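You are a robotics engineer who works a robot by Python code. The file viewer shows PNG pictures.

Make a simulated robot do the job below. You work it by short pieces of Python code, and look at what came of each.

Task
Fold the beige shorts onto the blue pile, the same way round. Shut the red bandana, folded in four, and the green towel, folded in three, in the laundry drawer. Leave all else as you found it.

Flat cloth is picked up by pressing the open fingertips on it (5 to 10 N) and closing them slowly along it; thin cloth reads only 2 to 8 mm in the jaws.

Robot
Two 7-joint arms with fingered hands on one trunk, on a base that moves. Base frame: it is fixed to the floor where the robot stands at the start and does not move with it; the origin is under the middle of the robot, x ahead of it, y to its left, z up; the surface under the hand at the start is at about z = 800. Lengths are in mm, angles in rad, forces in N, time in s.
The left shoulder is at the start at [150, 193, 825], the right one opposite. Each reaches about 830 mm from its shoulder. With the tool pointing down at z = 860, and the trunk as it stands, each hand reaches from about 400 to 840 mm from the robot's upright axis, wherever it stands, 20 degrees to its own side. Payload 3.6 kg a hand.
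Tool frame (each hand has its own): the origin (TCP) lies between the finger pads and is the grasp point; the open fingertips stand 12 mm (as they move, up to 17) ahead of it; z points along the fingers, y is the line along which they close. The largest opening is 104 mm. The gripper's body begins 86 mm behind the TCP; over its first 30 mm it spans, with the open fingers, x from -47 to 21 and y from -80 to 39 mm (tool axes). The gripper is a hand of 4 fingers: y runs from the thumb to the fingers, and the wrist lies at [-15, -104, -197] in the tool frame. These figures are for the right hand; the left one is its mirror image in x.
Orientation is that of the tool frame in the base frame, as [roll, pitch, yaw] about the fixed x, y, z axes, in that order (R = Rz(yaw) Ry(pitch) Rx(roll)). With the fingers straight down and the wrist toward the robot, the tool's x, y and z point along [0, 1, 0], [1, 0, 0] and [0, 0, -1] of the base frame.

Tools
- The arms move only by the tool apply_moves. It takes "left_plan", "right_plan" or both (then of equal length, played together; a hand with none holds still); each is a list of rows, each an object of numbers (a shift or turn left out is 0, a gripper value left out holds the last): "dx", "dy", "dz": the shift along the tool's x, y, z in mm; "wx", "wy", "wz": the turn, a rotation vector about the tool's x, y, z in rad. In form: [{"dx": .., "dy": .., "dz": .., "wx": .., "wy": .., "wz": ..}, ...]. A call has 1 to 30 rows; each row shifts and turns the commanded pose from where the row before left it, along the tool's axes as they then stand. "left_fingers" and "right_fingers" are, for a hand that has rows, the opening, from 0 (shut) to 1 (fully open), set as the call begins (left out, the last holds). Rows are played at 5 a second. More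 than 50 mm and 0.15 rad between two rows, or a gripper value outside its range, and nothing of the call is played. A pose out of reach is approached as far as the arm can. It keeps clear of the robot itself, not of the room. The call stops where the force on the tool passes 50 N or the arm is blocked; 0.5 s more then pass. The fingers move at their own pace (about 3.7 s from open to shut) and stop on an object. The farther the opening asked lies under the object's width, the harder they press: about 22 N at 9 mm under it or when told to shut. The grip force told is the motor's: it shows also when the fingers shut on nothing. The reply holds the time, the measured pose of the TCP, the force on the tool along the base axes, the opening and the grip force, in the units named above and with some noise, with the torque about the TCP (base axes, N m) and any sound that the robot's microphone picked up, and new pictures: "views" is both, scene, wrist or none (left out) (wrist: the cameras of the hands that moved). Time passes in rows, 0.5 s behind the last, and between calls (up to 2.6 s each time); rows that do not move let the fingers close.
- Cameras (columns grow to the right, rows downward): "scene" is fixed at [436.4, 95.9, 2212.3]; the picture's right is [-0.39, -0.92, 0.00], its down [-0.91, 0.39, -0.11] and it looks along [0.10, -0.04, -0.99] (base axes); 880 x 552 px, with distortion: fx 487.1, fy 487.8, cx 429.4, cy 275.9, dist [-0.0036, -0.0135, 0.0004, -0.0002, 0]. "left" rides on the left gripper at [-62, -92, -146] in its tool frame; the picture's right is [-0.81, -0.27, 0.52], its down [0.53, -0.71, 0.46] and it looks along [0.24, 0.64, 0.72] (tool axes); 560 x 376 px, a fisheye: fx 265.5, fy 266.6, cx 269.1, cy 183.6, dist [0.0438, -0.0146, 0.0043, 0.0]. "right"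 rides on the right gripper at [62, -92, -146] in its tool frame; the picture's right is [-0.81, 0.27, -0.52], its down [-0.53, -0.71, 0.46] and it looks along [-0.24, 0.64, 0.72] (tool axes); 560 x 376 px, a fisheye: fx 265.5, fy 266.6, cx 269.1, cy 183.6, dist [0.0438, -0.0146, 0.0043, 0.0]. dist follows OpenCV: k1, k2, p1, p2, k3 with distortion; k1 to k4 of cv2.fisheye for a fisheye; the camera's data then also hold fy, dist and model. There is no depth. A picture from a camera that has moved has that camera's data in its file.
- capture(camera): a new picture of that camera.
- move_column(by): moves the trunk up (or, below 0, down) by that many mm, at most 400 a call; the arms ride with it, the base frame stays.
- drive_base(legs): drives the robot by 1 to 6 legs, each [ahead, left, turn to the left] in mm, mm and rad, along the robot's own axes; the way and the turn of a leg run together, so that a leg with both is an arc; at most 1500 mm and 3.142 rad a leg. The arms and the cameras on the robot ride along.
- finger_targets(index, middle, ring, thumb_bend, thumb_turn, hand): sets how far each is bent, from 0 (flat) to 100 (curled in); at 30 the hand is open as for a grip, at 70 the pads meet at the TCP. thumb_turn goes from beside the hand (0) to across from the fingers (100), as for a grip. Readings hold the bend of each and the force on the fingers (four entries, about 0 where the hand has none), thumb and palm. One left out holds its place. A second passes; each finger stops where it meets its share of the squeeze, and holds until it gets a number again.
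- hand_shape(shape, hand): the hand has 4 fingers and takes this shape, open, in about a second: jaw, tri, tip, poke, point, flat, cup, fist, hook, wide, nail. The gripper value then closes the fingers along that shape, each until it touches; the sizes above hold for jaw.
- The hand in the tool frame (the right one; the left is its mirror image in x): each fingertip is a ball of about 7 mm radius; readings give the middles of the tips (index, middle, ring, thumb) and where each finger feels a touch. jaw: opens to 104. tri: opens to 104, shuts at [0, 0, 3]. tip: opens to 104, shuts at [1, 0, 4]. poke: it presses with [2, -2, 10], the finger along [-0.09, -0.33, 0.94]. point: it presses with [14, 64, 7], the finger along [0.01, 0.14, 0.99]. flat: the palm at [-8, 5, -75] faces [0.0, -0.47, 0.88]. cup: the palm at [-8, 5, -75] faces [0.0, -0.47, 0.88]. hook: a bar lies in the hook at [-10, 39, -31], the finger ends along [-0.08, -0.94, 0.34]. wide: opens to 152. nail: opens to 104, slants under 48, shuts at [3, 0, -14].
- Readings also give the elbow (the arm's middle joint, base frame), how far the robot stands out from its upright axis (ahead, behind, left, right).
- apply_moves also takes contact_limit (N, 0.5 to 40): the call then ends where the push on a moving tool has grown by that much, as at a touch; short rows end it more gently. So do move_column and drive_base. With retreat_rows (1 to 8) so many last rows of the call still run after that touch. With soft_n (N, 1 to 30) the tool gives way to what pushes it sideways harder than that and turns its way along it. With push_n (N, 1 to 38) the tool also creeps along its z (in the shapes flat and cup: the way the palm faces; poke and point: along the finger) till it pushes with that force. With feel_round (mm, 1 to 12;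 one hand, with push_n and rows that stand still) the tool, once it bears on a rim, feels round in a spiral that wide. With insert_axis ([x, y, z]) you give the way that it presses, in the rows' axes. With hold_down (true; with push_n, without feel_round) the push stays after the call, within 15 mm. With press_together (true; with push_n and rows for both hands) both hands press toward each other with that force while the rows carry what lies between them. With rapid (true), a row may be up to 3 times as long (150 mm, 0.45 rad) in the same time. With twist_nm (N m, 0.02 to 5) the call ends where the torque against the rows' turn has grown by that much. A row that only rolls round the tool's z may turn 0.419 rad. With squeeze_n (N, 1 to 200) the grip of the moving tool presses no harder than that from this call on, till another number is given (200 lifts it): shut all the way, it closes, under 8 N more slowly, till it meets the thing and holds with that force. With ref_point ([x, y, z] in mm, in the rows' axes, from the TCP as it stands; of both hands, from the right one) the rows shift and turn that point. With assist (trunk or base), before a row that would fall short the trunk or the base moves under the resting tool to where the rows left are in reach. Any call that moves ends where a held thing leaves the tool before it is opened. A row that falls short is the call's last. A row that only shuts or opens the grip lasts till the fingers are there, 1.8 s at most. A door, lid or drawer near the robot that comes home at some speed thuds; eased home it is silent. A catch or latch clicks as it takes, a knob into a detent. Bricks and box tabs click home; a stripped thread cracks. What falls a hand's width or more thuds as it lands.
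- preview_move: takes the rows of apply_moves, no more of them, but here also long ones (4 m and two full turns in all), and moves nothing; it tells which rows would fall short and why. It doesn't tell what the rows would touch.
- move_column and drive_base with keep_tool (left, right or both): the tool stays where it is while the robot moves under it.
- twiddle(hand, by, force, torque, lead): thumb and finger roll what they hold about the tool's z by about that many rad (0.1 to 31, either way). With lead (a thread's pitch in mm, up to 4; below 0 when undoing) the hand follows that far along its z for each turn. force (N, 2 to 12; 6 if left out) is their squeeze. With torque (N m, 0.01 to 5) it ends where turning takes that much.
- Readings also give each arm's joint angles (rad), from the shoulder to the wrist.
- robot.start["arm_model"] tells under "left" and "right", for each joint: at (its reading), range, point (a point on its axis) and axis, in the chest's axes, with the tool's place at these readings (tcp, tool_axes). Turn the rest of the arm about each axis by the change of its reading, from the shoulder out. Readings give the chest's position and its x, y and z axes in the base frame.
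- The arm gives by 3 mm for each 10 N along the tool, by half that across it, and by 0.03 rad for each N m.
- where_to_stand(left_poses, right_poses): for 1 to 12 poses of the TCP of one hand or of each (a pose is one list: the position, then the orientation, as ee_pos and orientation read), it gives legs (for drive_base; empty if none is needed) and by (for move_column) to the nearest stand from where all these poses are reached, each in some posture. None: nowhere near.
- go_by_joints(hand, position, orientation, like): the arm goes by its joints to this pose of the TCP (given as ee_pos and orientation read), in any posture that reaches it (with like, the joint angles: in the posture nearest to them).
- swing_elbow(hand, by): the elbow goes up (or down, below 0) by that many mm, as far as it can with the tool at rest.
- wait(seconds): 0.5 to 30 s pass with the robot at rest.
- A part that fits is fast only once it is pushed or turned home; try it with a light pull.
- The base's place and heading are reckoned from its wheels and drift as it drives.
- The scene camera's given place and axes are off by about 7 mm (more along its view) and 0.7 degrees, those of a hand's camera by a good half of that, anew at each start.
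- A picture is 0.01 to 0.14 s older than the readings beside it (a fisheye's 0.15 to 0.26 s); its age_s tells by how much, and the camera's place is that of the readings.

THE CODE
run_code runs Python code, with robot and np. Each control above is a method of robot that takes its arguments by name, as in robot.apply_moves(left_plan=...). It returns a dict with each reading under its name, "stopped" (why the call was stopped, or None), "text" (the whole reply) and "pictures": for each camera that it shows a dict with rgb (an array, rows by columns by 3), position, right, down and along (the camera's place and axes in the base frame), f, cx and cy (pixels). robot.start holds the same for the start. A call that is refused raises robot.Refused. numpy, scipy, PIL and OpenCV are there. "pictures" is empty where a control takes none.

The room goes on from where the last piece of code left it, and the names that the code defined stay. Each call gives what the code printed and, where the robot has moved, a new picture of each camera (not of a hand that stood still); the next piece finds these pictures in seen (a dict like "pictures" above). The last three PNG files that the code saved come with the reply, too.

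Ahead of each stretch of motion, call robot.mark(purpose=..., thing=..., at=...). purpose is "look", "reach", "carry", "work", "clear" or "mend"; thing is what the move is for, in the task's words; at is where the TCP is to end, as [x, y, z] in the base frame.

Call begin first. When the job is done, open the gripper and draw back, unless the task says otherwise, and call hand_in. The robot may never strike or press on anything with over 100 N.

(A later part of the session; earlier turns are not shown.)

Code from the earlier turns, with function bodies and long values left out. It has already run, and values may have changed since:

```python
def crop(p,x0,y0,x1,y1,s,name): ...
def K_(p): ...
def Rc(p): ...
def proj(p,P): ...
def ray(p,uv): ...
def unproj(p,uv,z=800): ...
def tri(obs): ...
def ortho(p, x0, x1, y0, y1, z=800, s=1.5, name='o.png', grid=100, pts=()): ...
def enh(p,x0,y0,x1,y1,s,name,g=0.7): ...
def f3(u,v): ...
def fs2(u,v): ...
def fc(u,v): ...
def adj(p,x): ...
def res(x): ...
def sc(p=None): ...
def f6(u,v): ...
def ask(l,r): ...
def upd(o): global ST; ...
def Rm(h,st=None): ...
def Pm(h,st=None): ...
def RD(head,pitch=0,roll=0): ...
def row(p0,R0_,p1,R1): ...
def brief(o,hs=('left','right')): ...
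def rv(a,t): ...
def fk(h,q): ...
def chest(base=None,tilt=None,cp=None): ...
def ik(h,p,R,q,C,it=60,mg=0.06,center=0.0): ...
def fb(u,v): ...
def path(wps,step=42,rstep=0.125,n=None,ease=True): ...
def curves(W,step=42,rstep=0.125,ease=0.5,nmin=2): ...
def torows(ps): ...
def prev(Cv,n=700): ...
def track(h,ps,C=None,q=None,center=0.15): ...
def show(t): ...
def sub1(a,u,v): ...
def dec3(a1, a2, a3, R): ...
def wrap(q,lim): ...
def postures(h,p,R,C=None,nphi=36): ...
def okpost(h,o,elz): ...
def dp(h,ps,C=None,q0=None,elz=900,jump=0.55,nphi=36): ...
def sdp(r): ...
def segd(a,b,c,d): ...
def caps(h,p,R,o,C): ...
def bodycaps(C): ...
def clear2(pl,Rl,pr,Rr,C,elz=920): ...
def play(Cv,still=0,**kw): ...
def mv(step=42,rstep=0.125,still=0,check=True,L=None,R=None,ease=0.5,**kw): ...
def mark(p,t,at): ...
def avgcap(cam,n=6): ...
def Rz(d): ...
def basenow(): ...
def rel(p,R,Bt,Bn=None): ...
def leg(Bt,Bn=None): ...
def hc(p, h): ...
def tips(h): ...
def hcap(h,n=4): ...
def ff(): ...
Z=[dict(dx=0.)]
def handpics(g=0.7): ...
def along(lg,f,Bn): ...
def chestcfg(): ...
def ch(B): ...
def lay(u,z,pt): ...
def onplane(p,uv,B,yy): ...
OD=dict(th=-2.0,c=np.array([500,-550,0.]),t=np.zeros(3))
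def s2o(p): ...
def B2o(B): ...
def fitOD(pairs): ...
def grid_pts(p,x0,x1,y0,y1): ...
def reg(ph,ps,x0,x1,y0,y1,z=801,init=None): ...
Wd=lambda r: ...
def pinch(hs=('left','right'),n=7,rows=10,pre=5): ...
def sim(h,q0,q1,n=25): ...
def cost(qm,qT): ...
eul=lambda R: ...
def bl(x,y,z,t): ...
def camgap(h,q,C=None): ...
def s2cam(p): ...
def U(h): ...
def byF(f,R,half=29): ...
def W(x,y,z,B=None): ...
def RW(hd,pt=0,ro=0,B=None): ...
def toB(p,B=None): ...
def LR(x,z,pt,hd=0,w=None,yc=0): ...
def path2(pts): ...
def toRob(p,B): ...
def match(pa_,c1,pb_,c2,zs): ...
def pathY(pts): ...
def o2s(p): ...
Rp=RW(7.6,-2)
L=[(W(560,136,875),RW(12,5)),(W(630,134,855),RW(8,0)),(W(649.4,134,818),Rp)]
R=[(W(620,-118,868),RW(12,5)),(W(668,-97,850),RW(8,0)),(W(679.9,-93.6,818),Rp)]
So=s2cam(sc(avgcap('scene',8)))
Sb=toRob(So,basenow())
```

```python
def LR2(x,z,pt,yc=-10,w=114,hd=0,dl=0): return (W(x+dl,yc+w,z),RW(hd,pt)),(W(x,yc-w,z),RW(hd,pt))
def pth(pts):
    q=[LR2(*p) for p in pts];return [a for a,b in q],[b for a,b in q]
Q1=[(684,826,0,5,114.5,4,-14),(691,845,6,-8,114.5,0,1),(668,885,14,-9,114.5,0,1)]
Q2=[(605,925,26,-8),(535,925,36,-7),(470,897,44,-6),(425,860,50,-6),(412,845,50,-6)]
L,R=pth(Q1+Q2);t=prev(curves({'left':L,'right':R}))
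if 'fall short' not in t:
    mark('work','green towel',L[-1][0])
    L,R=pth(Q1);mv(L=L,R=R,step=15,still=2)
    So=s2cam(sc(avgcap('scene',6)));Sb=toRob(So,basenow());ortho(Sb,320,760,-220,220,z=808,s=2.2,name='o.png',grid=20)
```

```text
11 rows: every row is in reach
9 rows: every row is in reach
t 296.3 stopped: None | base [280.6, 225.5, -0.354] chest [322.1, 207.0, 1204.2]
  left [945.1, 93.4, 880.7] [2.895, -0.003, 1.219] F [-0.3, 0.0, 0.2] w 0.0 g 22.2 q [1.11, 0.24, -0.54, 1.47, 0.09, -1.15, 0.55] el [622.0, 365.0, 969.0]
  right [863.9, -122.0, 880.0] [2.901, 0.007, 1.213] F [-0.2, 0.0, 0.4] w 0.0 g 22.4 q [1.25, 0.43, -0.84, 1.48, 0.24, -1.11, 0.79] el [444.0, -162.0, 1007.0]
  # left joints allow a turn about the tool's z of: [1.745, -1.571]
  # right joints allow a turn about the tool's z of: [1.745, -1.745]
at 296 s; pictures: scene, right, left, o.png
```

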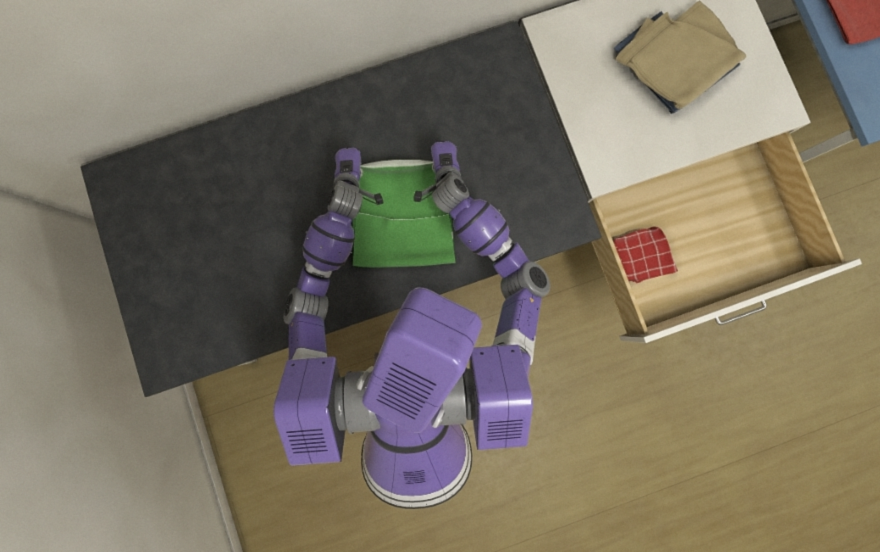

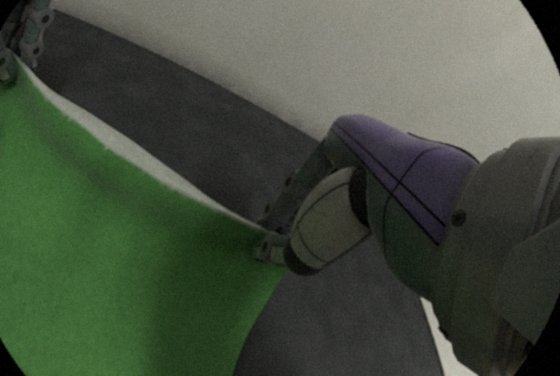

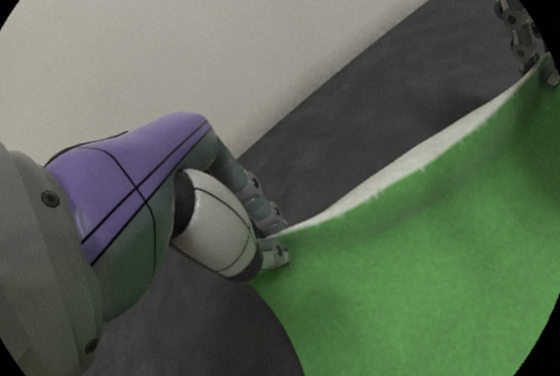

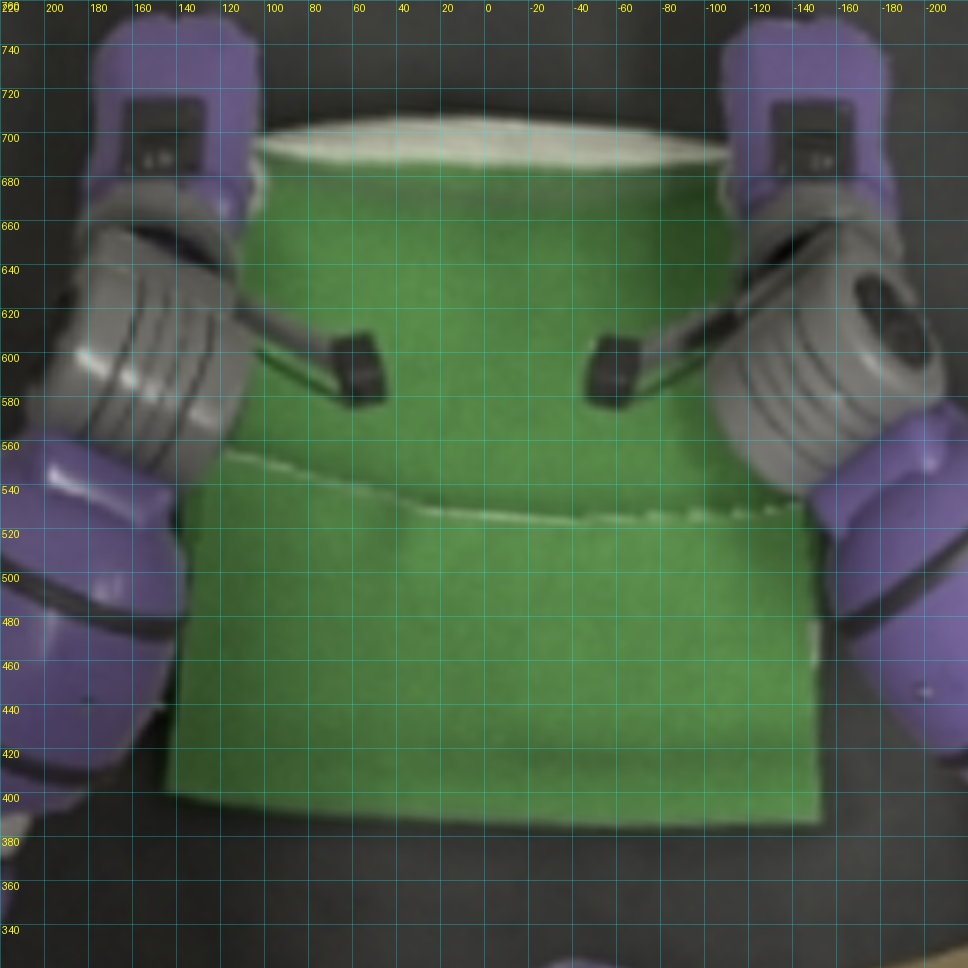

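```python
Q2=[(612,920,26,-9,114.5,-1,5),(548,928,36,-8,114.5,-2,10),(485,902,44,-7,114.5,-3,13),(440,866,50,-6,114.5,-3,14),(422,845,50,-5,114.5,-3,14)]
L,R=pth(Q2);mark('work','green towel',L[-1][0]);mv(L=L,R=R,step=20,still=2)
So=s2cam(sc(avgcap('scene',6)));Sb=toRob(So,basenow());ortho(Sb,320,660,-220,220,z=815,s=2.2,name='o.png',grid=20)
HLb,HRb=handpics()
```

```text
16 rows: every row is in reach
t 300.0 stopped: None | base [280.6, 225.5, -0.354] chest [322.2, 207.0, 1203.9]
  left [728.1, 177.5, 844.4] [2.269, 0.0, 1.159] F [0.2, 0.2, 0.2] w 0.0 g 21.8 q [0.01, 0.27, -0.37, 2.12, -1.27, -0.4, 1.34] el [332.1, 485.0, 909.0]
  right [635.6, -32.5, 843.6] [2.267, -0.003, 1.17] F [-0.7, -0.3, 1.3] w 0.0 g 22.0 q [0.41, 0.69, -1.02, 2.13, -1.24, -1.16, 1.63] el [215.0, -151.0, 939.0]
  # left joints allow a turn about the tool's z of: [5.061, -0.349]
  # right joints allow a turn about the tool's z of: [1.745, -5.061]
at 300 s; pictures: scene, right, left, o.png, a.png, b.png
```

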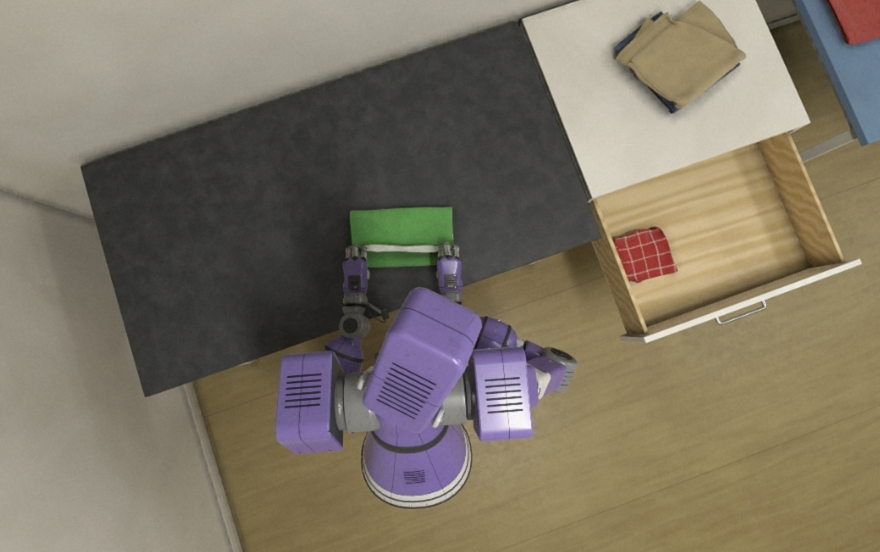

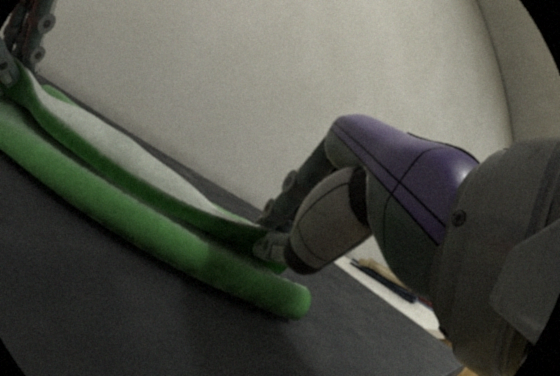

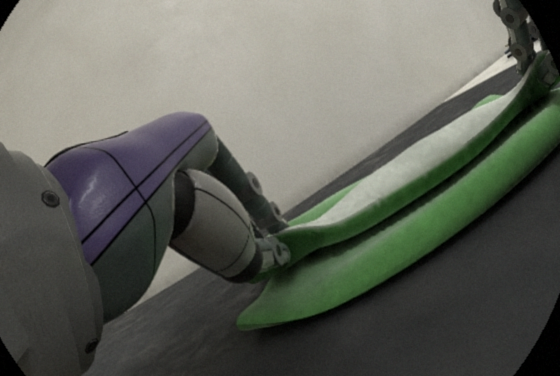

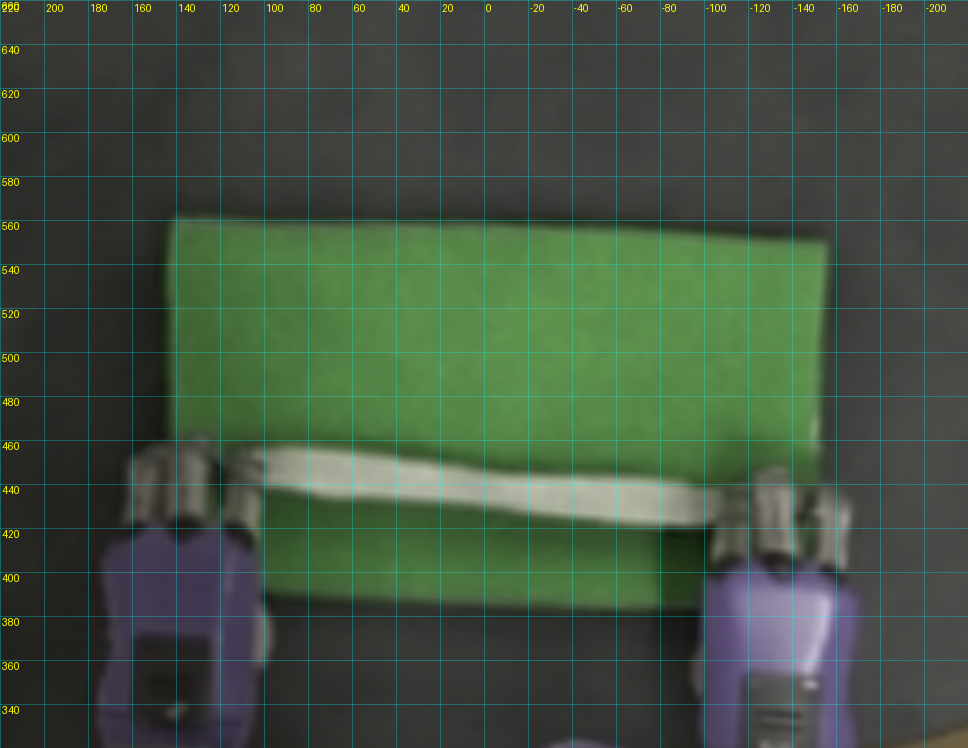

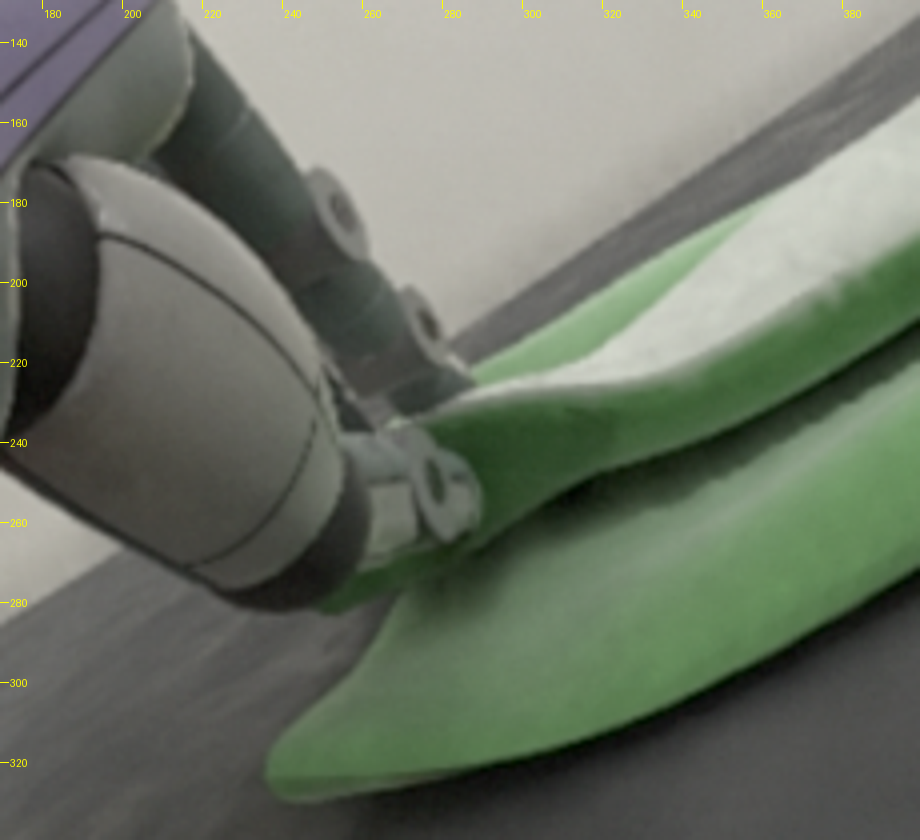

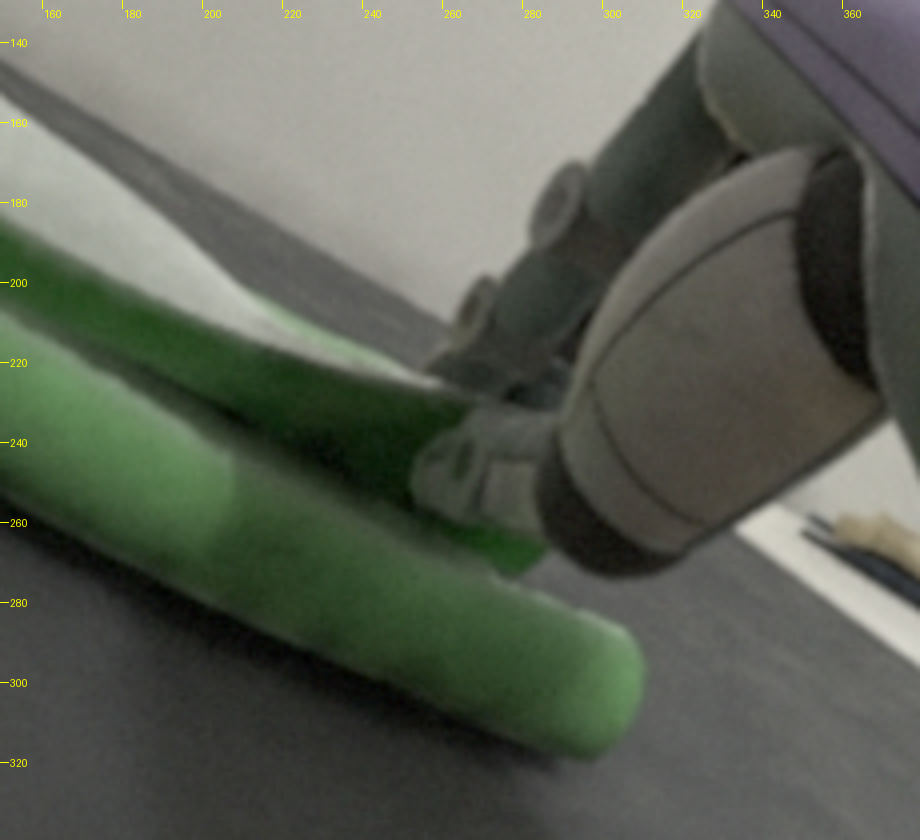

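```python
Q3=[(419,850,46,-5,114.5,-3,14),(408,864,36,-5,114.5,-3,14)]
L,R=pth(Q3);mark('clear','green towel',L[-1][0])
Cv=curves({'left':L,'right':R},step=5,rstep=0.05)
for h in Cv: Cv[h]=[Cv[h][0]]*2+Cv[h]
prev(Cv);play(Cv,still=4,left_fingers=0.5,right_fingers=0.5)
So=s2cam(sc(avgcap('scene',6)));Sb=toRob(So,basenow());ortho(Sb,320,660,-220,220,z=815,s=2.2,name='o.png',grid=20)
HLb,HRb=handpics()
```

```text
9 rows: every row is in reach
t 303.6 stopped: None | base [280.6, 225.5, -0.354] chest [321.9, 207.1, 1204.5]
  left [714.1, 182.0, 864.6] [2.513, -0.006, 1.167] F [-0.1, 0.1, 0.1] w 51.8 g 0.2 q [0.14, 0.44, -0.51, 2.34, -0.65, -0.85, 0.87] el [387.0, 518.0, 914.0]
  right [622.1, -28.6, 863.8] [2.515, -0.003, 1.163] F [-0.7, -0.2, 0.9] w 51.8 g 0.1 q [0.45, 0.72, -0.97, 2.36, -0.81, -1.28, 1.31] el [223.0, -163.0, 946.0]
  # left joints allow a turn about the tool's z of: [5.585, -0.524]
  # right joints allow a turn about the tool's z of: [1.745, -5.411]
at 304 s; pictures: scene, right, left, o.png, a.png, b.png
```

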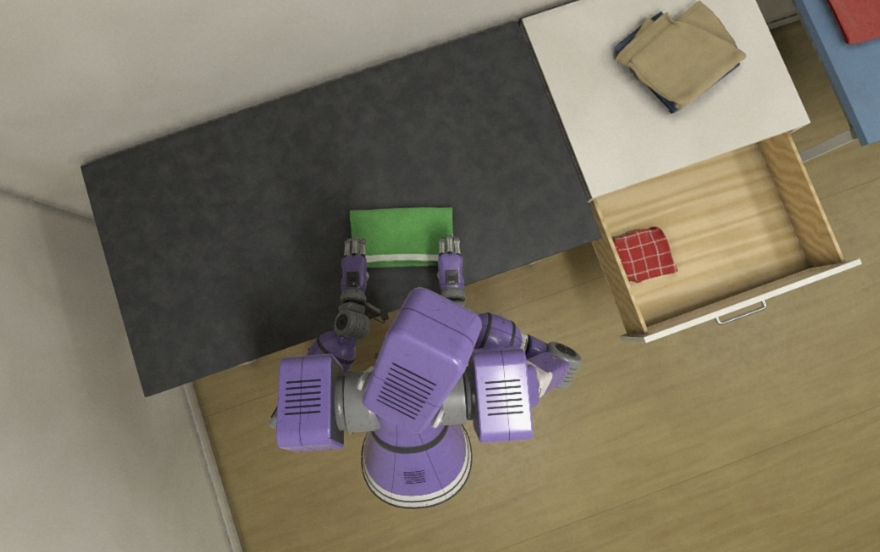

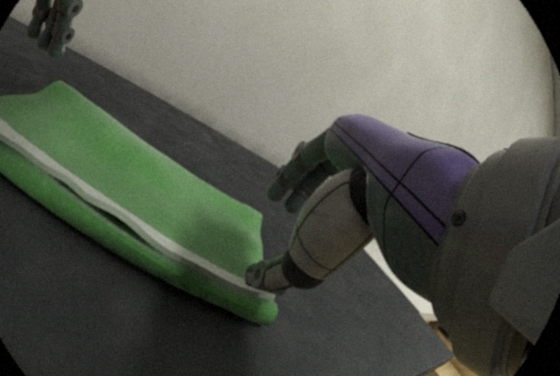

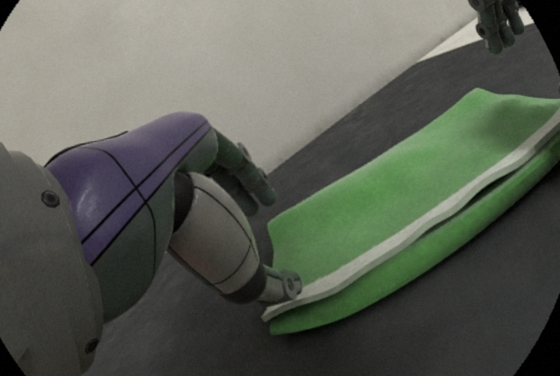

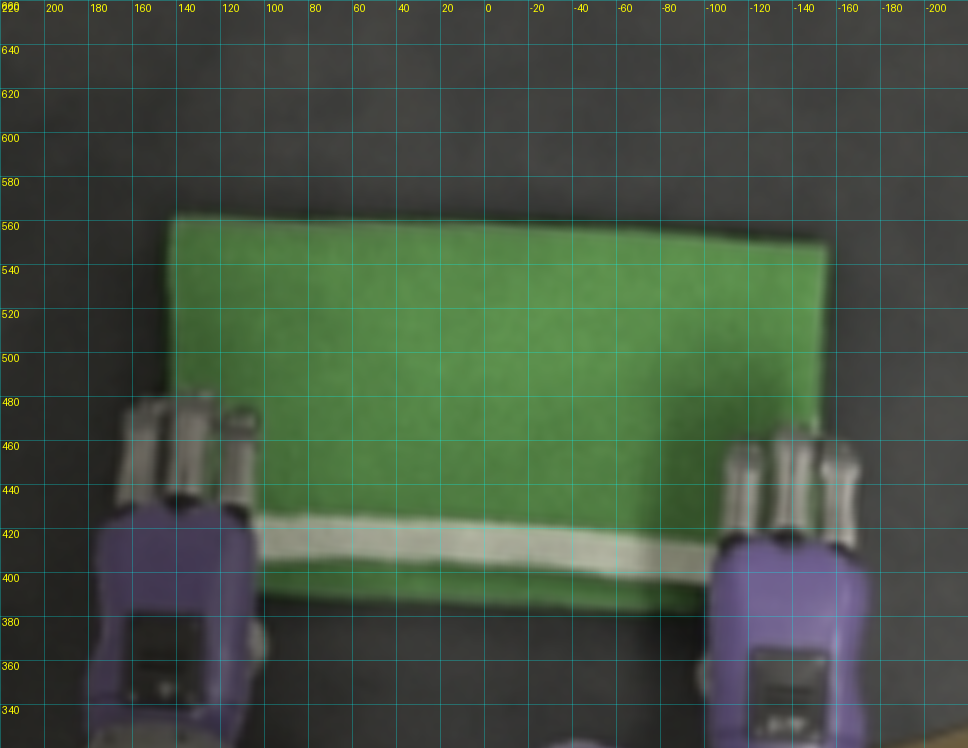

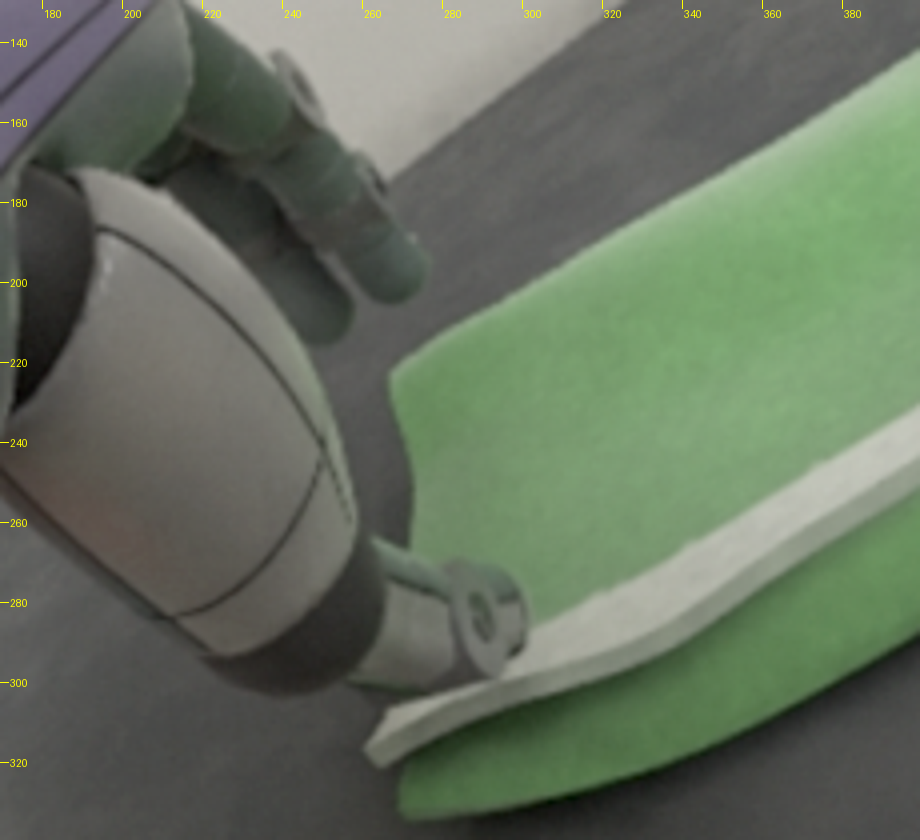

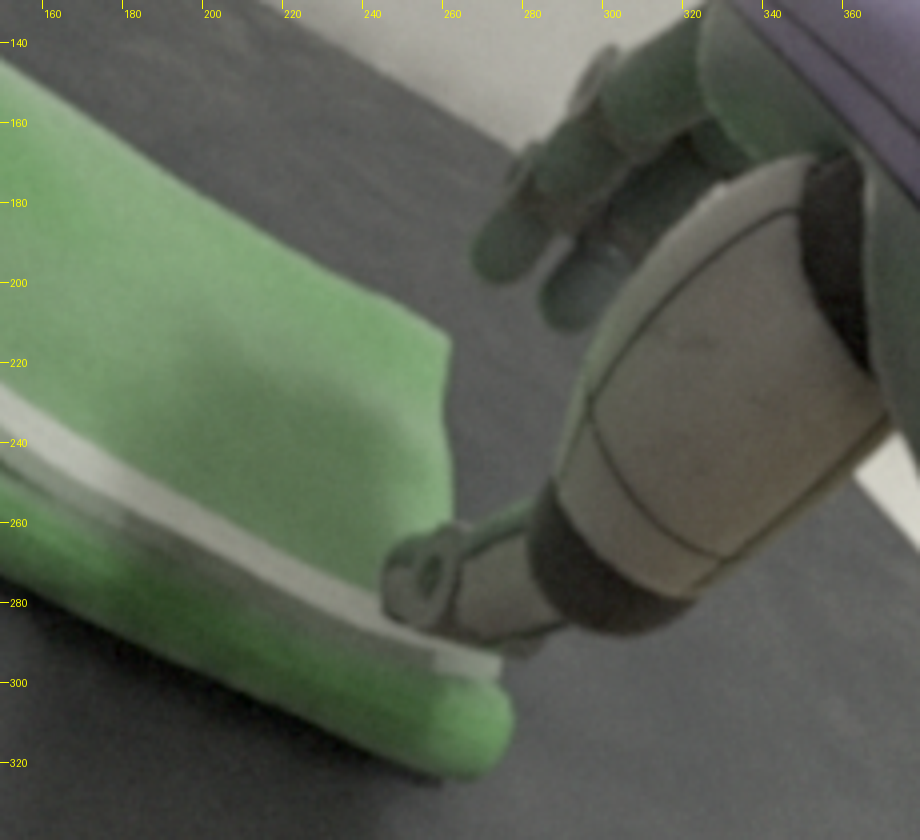

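```python
L=[(W(416,107,858),RW(-2.5,20)),(W(418,107,825),RW(-2.5,8))]
R=[(W(406,-117,858),RW(-2.5,20)),(W(408.5,-117,825),RW(-2.5,8))]
mark('reach','green towel',L[-1][0])
mv(L=L,R=R,step=12,rstep=0.08,still=1,left_fingers=0.62,right_fingers=0.62)
HLb,HRb=handpics()
for h in ('left','right'): print([toB(t).round(0).tolist() for t in tips(h)])
```

```text
8 rows: every row is in reach
t 305.6 stopped: None | base [280.6, 225.5, -0.354] chest [322.0, 207.0, 1204.4]
  left [709.8, 180.2, 825.0] [3.002, 0.003, 1.176] F [0.1, 0.4, 0.2] w 64.0 g 0.1 q [0.42, 0.4, -0.51, 2.29, -0.1, -1.39, 0.61] el [458.0, 478.0, 902.0]
  right [623.0, -25.6, 825.4] [2.998, 0.002, 1.169] F [-0.6, -0.1, 0.7] w 64.0 g 0.1 q [0.64, 0.65, -0.84, 2.32, -0.1, -1.5, 1.05] el [276.0, -165.0, 943.0]
  # left joints allow a turn about the tool's z of: [4.887, -1.571]
  # right joints allow a turn about the tool's z of: [1.396, -5.061]
[[457.0, 98.0, 827.0], [457.0, 116.0, 826.0], [460.0, 133.0, 831.0], [379.0, 109.0, 817.0]]
[[448.0, -112.0, 827.0], [447.0, -130.0, 828.0], [446.0, -146.0, 832.0], [369.0, -114.0, 816.0]]
at 306 s; pictures: scene, right, left, a.png, b.png
```

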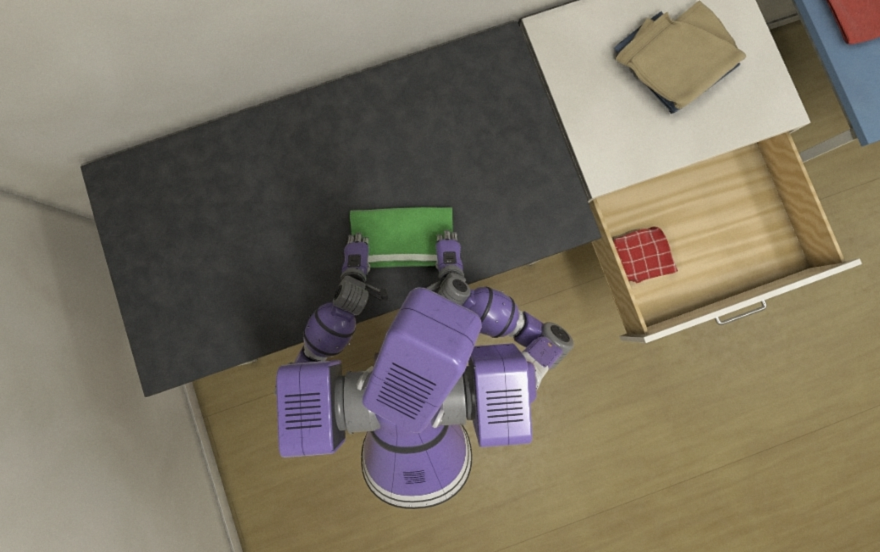

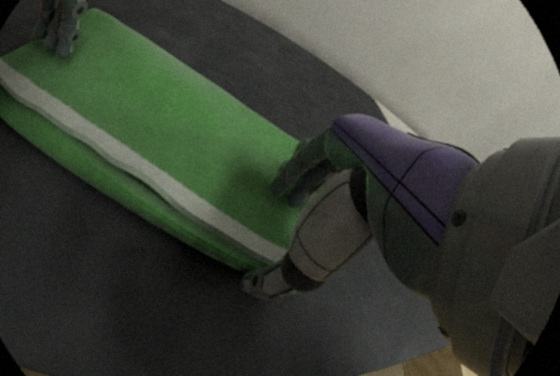

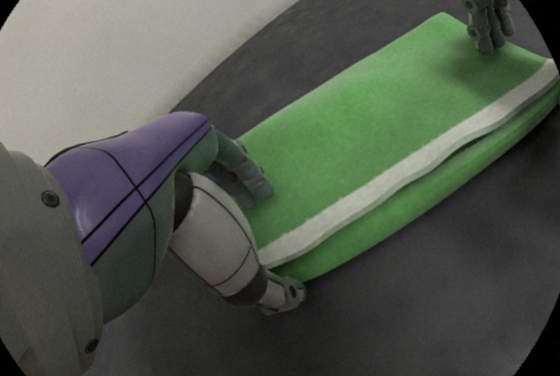

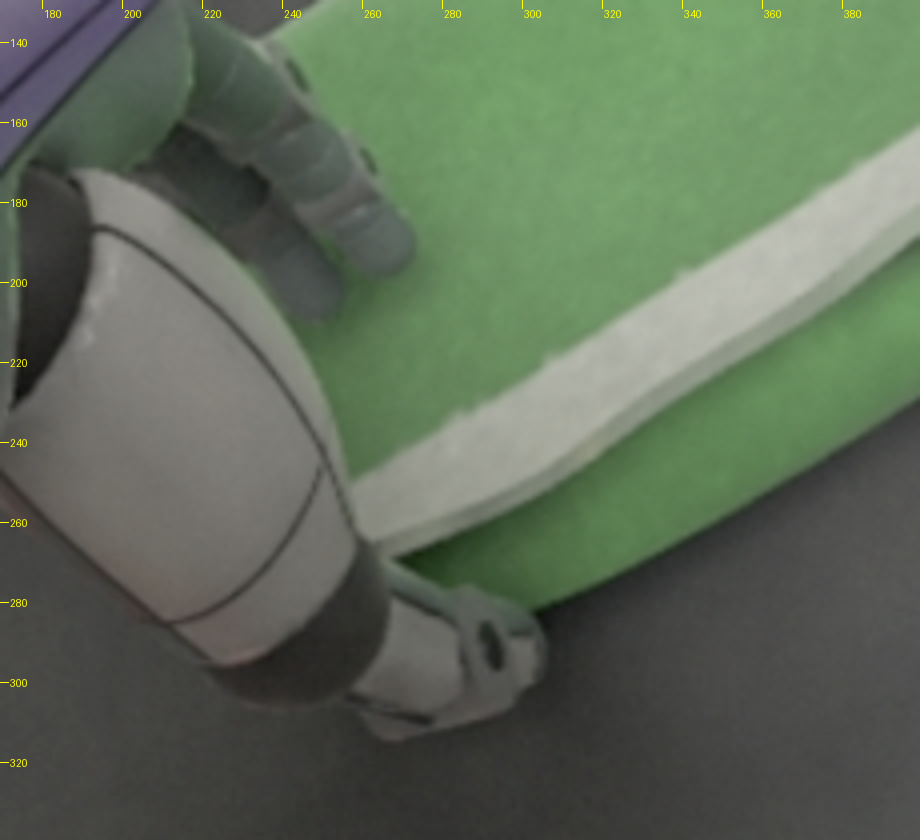

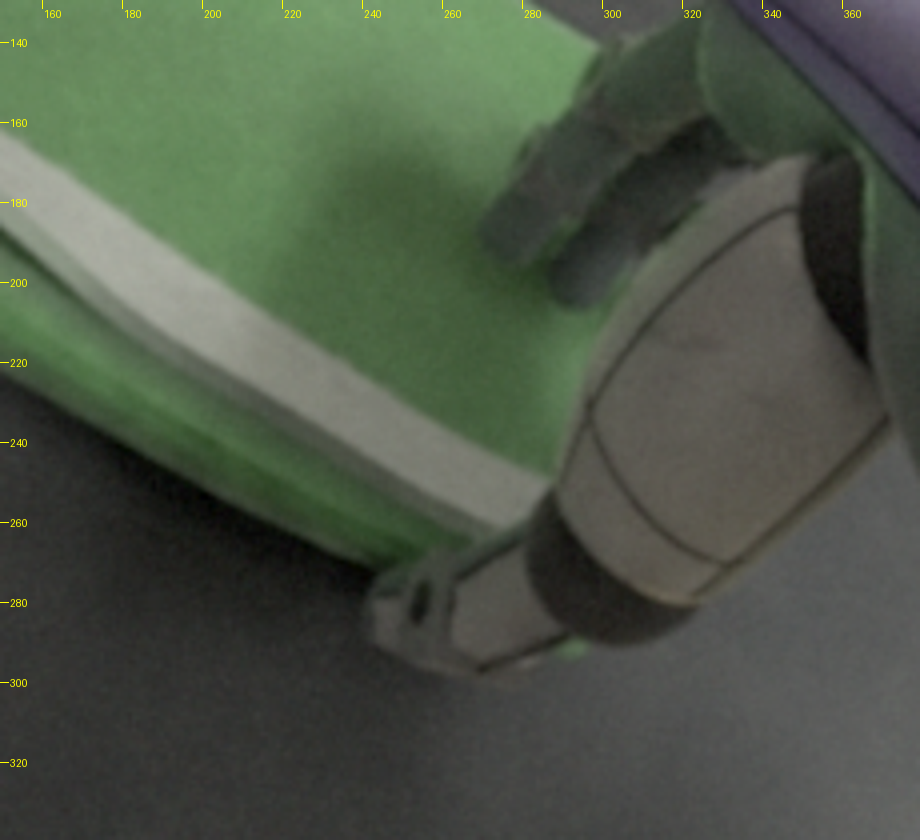

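```python
o=robot.apply_moves(left_plan=Z*6,right_plan=Z*6,push_n=7);brief(o)
for h in ('left','right'): print([toB(t).round(0).tolist() for t in tips(h)])
th=[tips(h)[3][2] for h in ('left','right')]
if max(th)<811:
    rows=Z*2+[dict(wx=-0.02)]*9+Z*4
    o=robot.apply_moves(left_plan=rows,right_plan=rows,left_fingers=0,right_fingers=0,push_n=7);brief(o)
    for h in ('left','right'): print([toB(t).round(0).tolist() for t in tips(h)])
HLb,HRb=handpics()
```

```text
t 307.3 stopped: None | base [280.6, 225.5, -0.354] chest [321.4, 207.2, 1204.5]
  left [710.8, 180.3, 817.4] [3.002, 0.003, 1.176] F [-0.2, 0.2, 6.5] w 63.0 g 0.2 q [0.41, 0.4, -0.51, 2.27, -0.1, -1.36, 0.62] el [456.0, 479.0, 902.0]
  right [624.5, -26.3, 817.2] [3.0, 0.0, 1.169] F [-1.1, 0.1, 5.0] w 62.3 g 0.0 q [0.63, 0.65, -0.84, 2.29, -0.11, -1.47, 1.06] el [274.0, -164.0, 942.0]
  # left joints allow a turn about the tool's z of: [4.887, -1.396]
  # right joints allow a turn about the tool's z of: [1.396, -5.061]
[[459.0, 99.0, 820.0], [458.0, 116.0, 819.0], [461.0, 133.0, 823.0], [380.0, 109.0, 809.0]]
[[450.0, -112.0, 819.0], [448.0, -130.0, 820.0], [448.0, -146.0, 823.0], [369.0, -115.0, 810.0]]
t 312.9 stopped: None | base [280.6, 225.5, -0.354] chest [321.0, 207.5, 1204.5]
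  left [710.6, 179.7, 817.0] [2.814, 0.008, 1.175] F [-1.8, -0.4, 7.2] w 10.8 g 21.9 q [0.27, 0.42, -0.52, 2.28, -0.31, -1.11, 0.7] el [421.0, 498.0, 905.0]
  right [624.2, -25.4, 817.8] [2.815, -0.002, 1.175] F [-1.0, 1.9, 6.5] w 9.1 g 21.9 q [0.53, 0.68, -0.89, 2.3, -0.39, -1.33, 1.15] el [246.0, -159.0, 940.0]
  # left joints allow a turn about the tool's z of: [5.411, -0.698]
  # right joints allow a turn about the tool's z of: [1.745, -5.411]
[[434.0, 100.0, 818.0], [434.0, 118.0, 817.0], [428.0, 134.0, 818.0], [411.0, 106.0, 813.0]]
[[421.0, -112.0, 818.0], [422.0, -127.0, 818.0], [415.0, -144.0, 819.0], [401.0, -116.0, 813.0]]
at 313 s; pictures: scene, right, left, a.png, b.png
```

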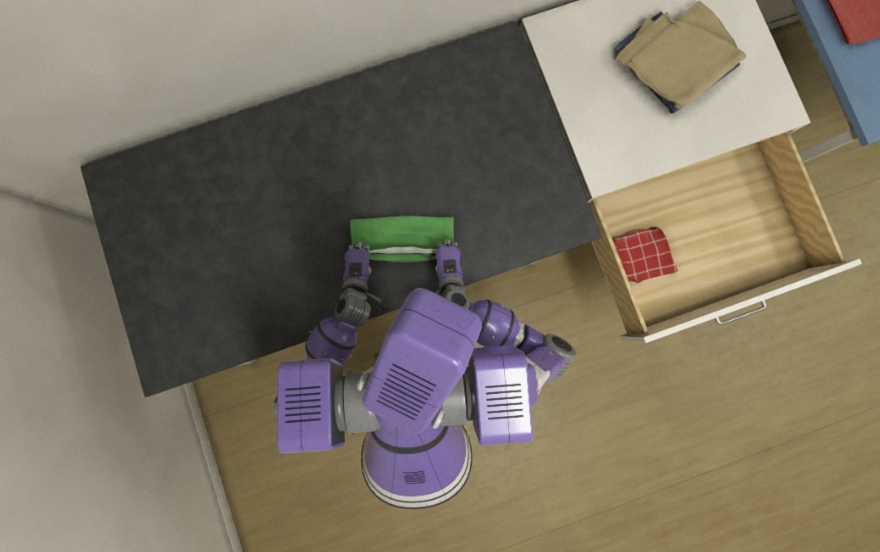

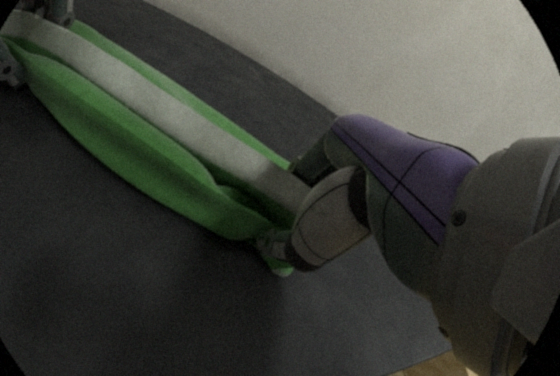

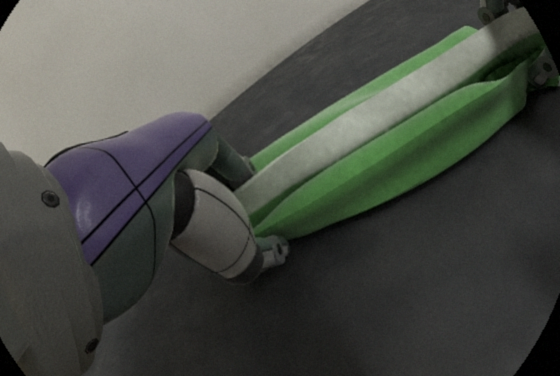

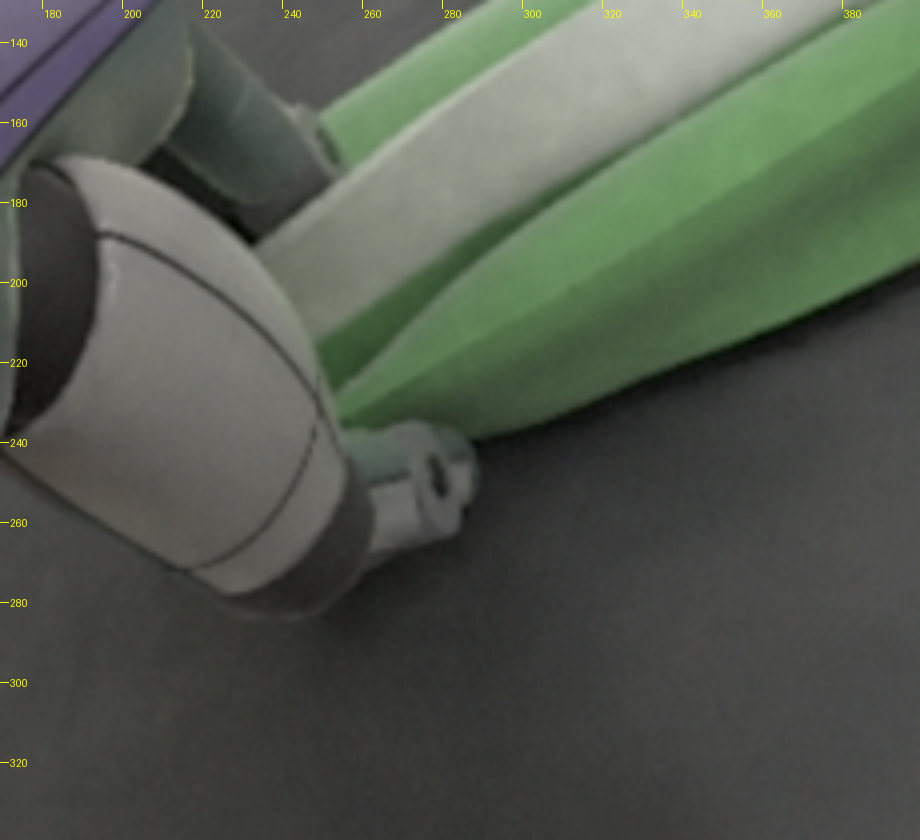

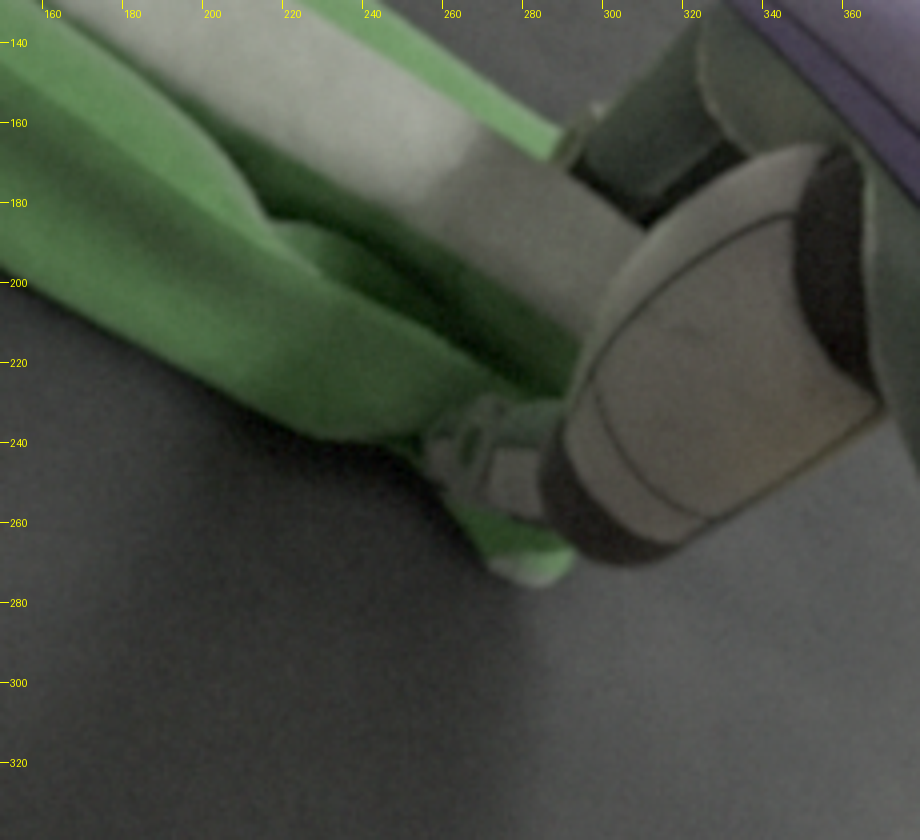

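```python
L=[(W(438,109,870),RW(-2,20)),(W(490,112,970),RW(0,20))]
R=[(W(431,-115,870),RW(-2,20)),(W(490,-112,970),RW(0,20))]
mark('carry','green towel',L[-1][0])
mv(L=L,R=R,step=16,still=3)
HLb=hcap('left',4);HRb=hcap('right',4)
enh(HLb,200,0,560,376,3,'a.png',0.7);enh(HRb,0,0,360,376,3,'b.png',0.7)
S1=sc(avgcap('scene',4));enh(S1,320,170,490,290,6,'c.png',0.7)
```

```text
12 rows: every row is in reach
t 316.0 stopped: None | base [280.6, 225.5, -0.354] chest [322.1, 207.0, 1203.8]
  left [779.8, 159.5, 966.3] [2.805, -0.002, 1.214] F [-0.3, -0.3, -0.2] w 9.4 g 22.5 q [0.75, 0.3, -0.43, 2.37, -0.05, -1.63, 0.51] el [542.0, 416.0, 915.0]
  right [702.1, -50.2, 966.9] [2.798, 0.0, 1.211] F [-0.5, 0.6, 0.1] w 8.8 g 22.0 q [0.95, 0.56, -0.7, 2.36, 0.06, -1.64, 0.87] el [362.0, -174.0, 966.0]
  # left joints allow a turn about the tool's z of: [4.538, -1.396]
  # right joints allow a turn about the tool's z of: [1.222, -4.538]
at 316 s; pictures: scene, right, left, a.png, b.png, c.png
```

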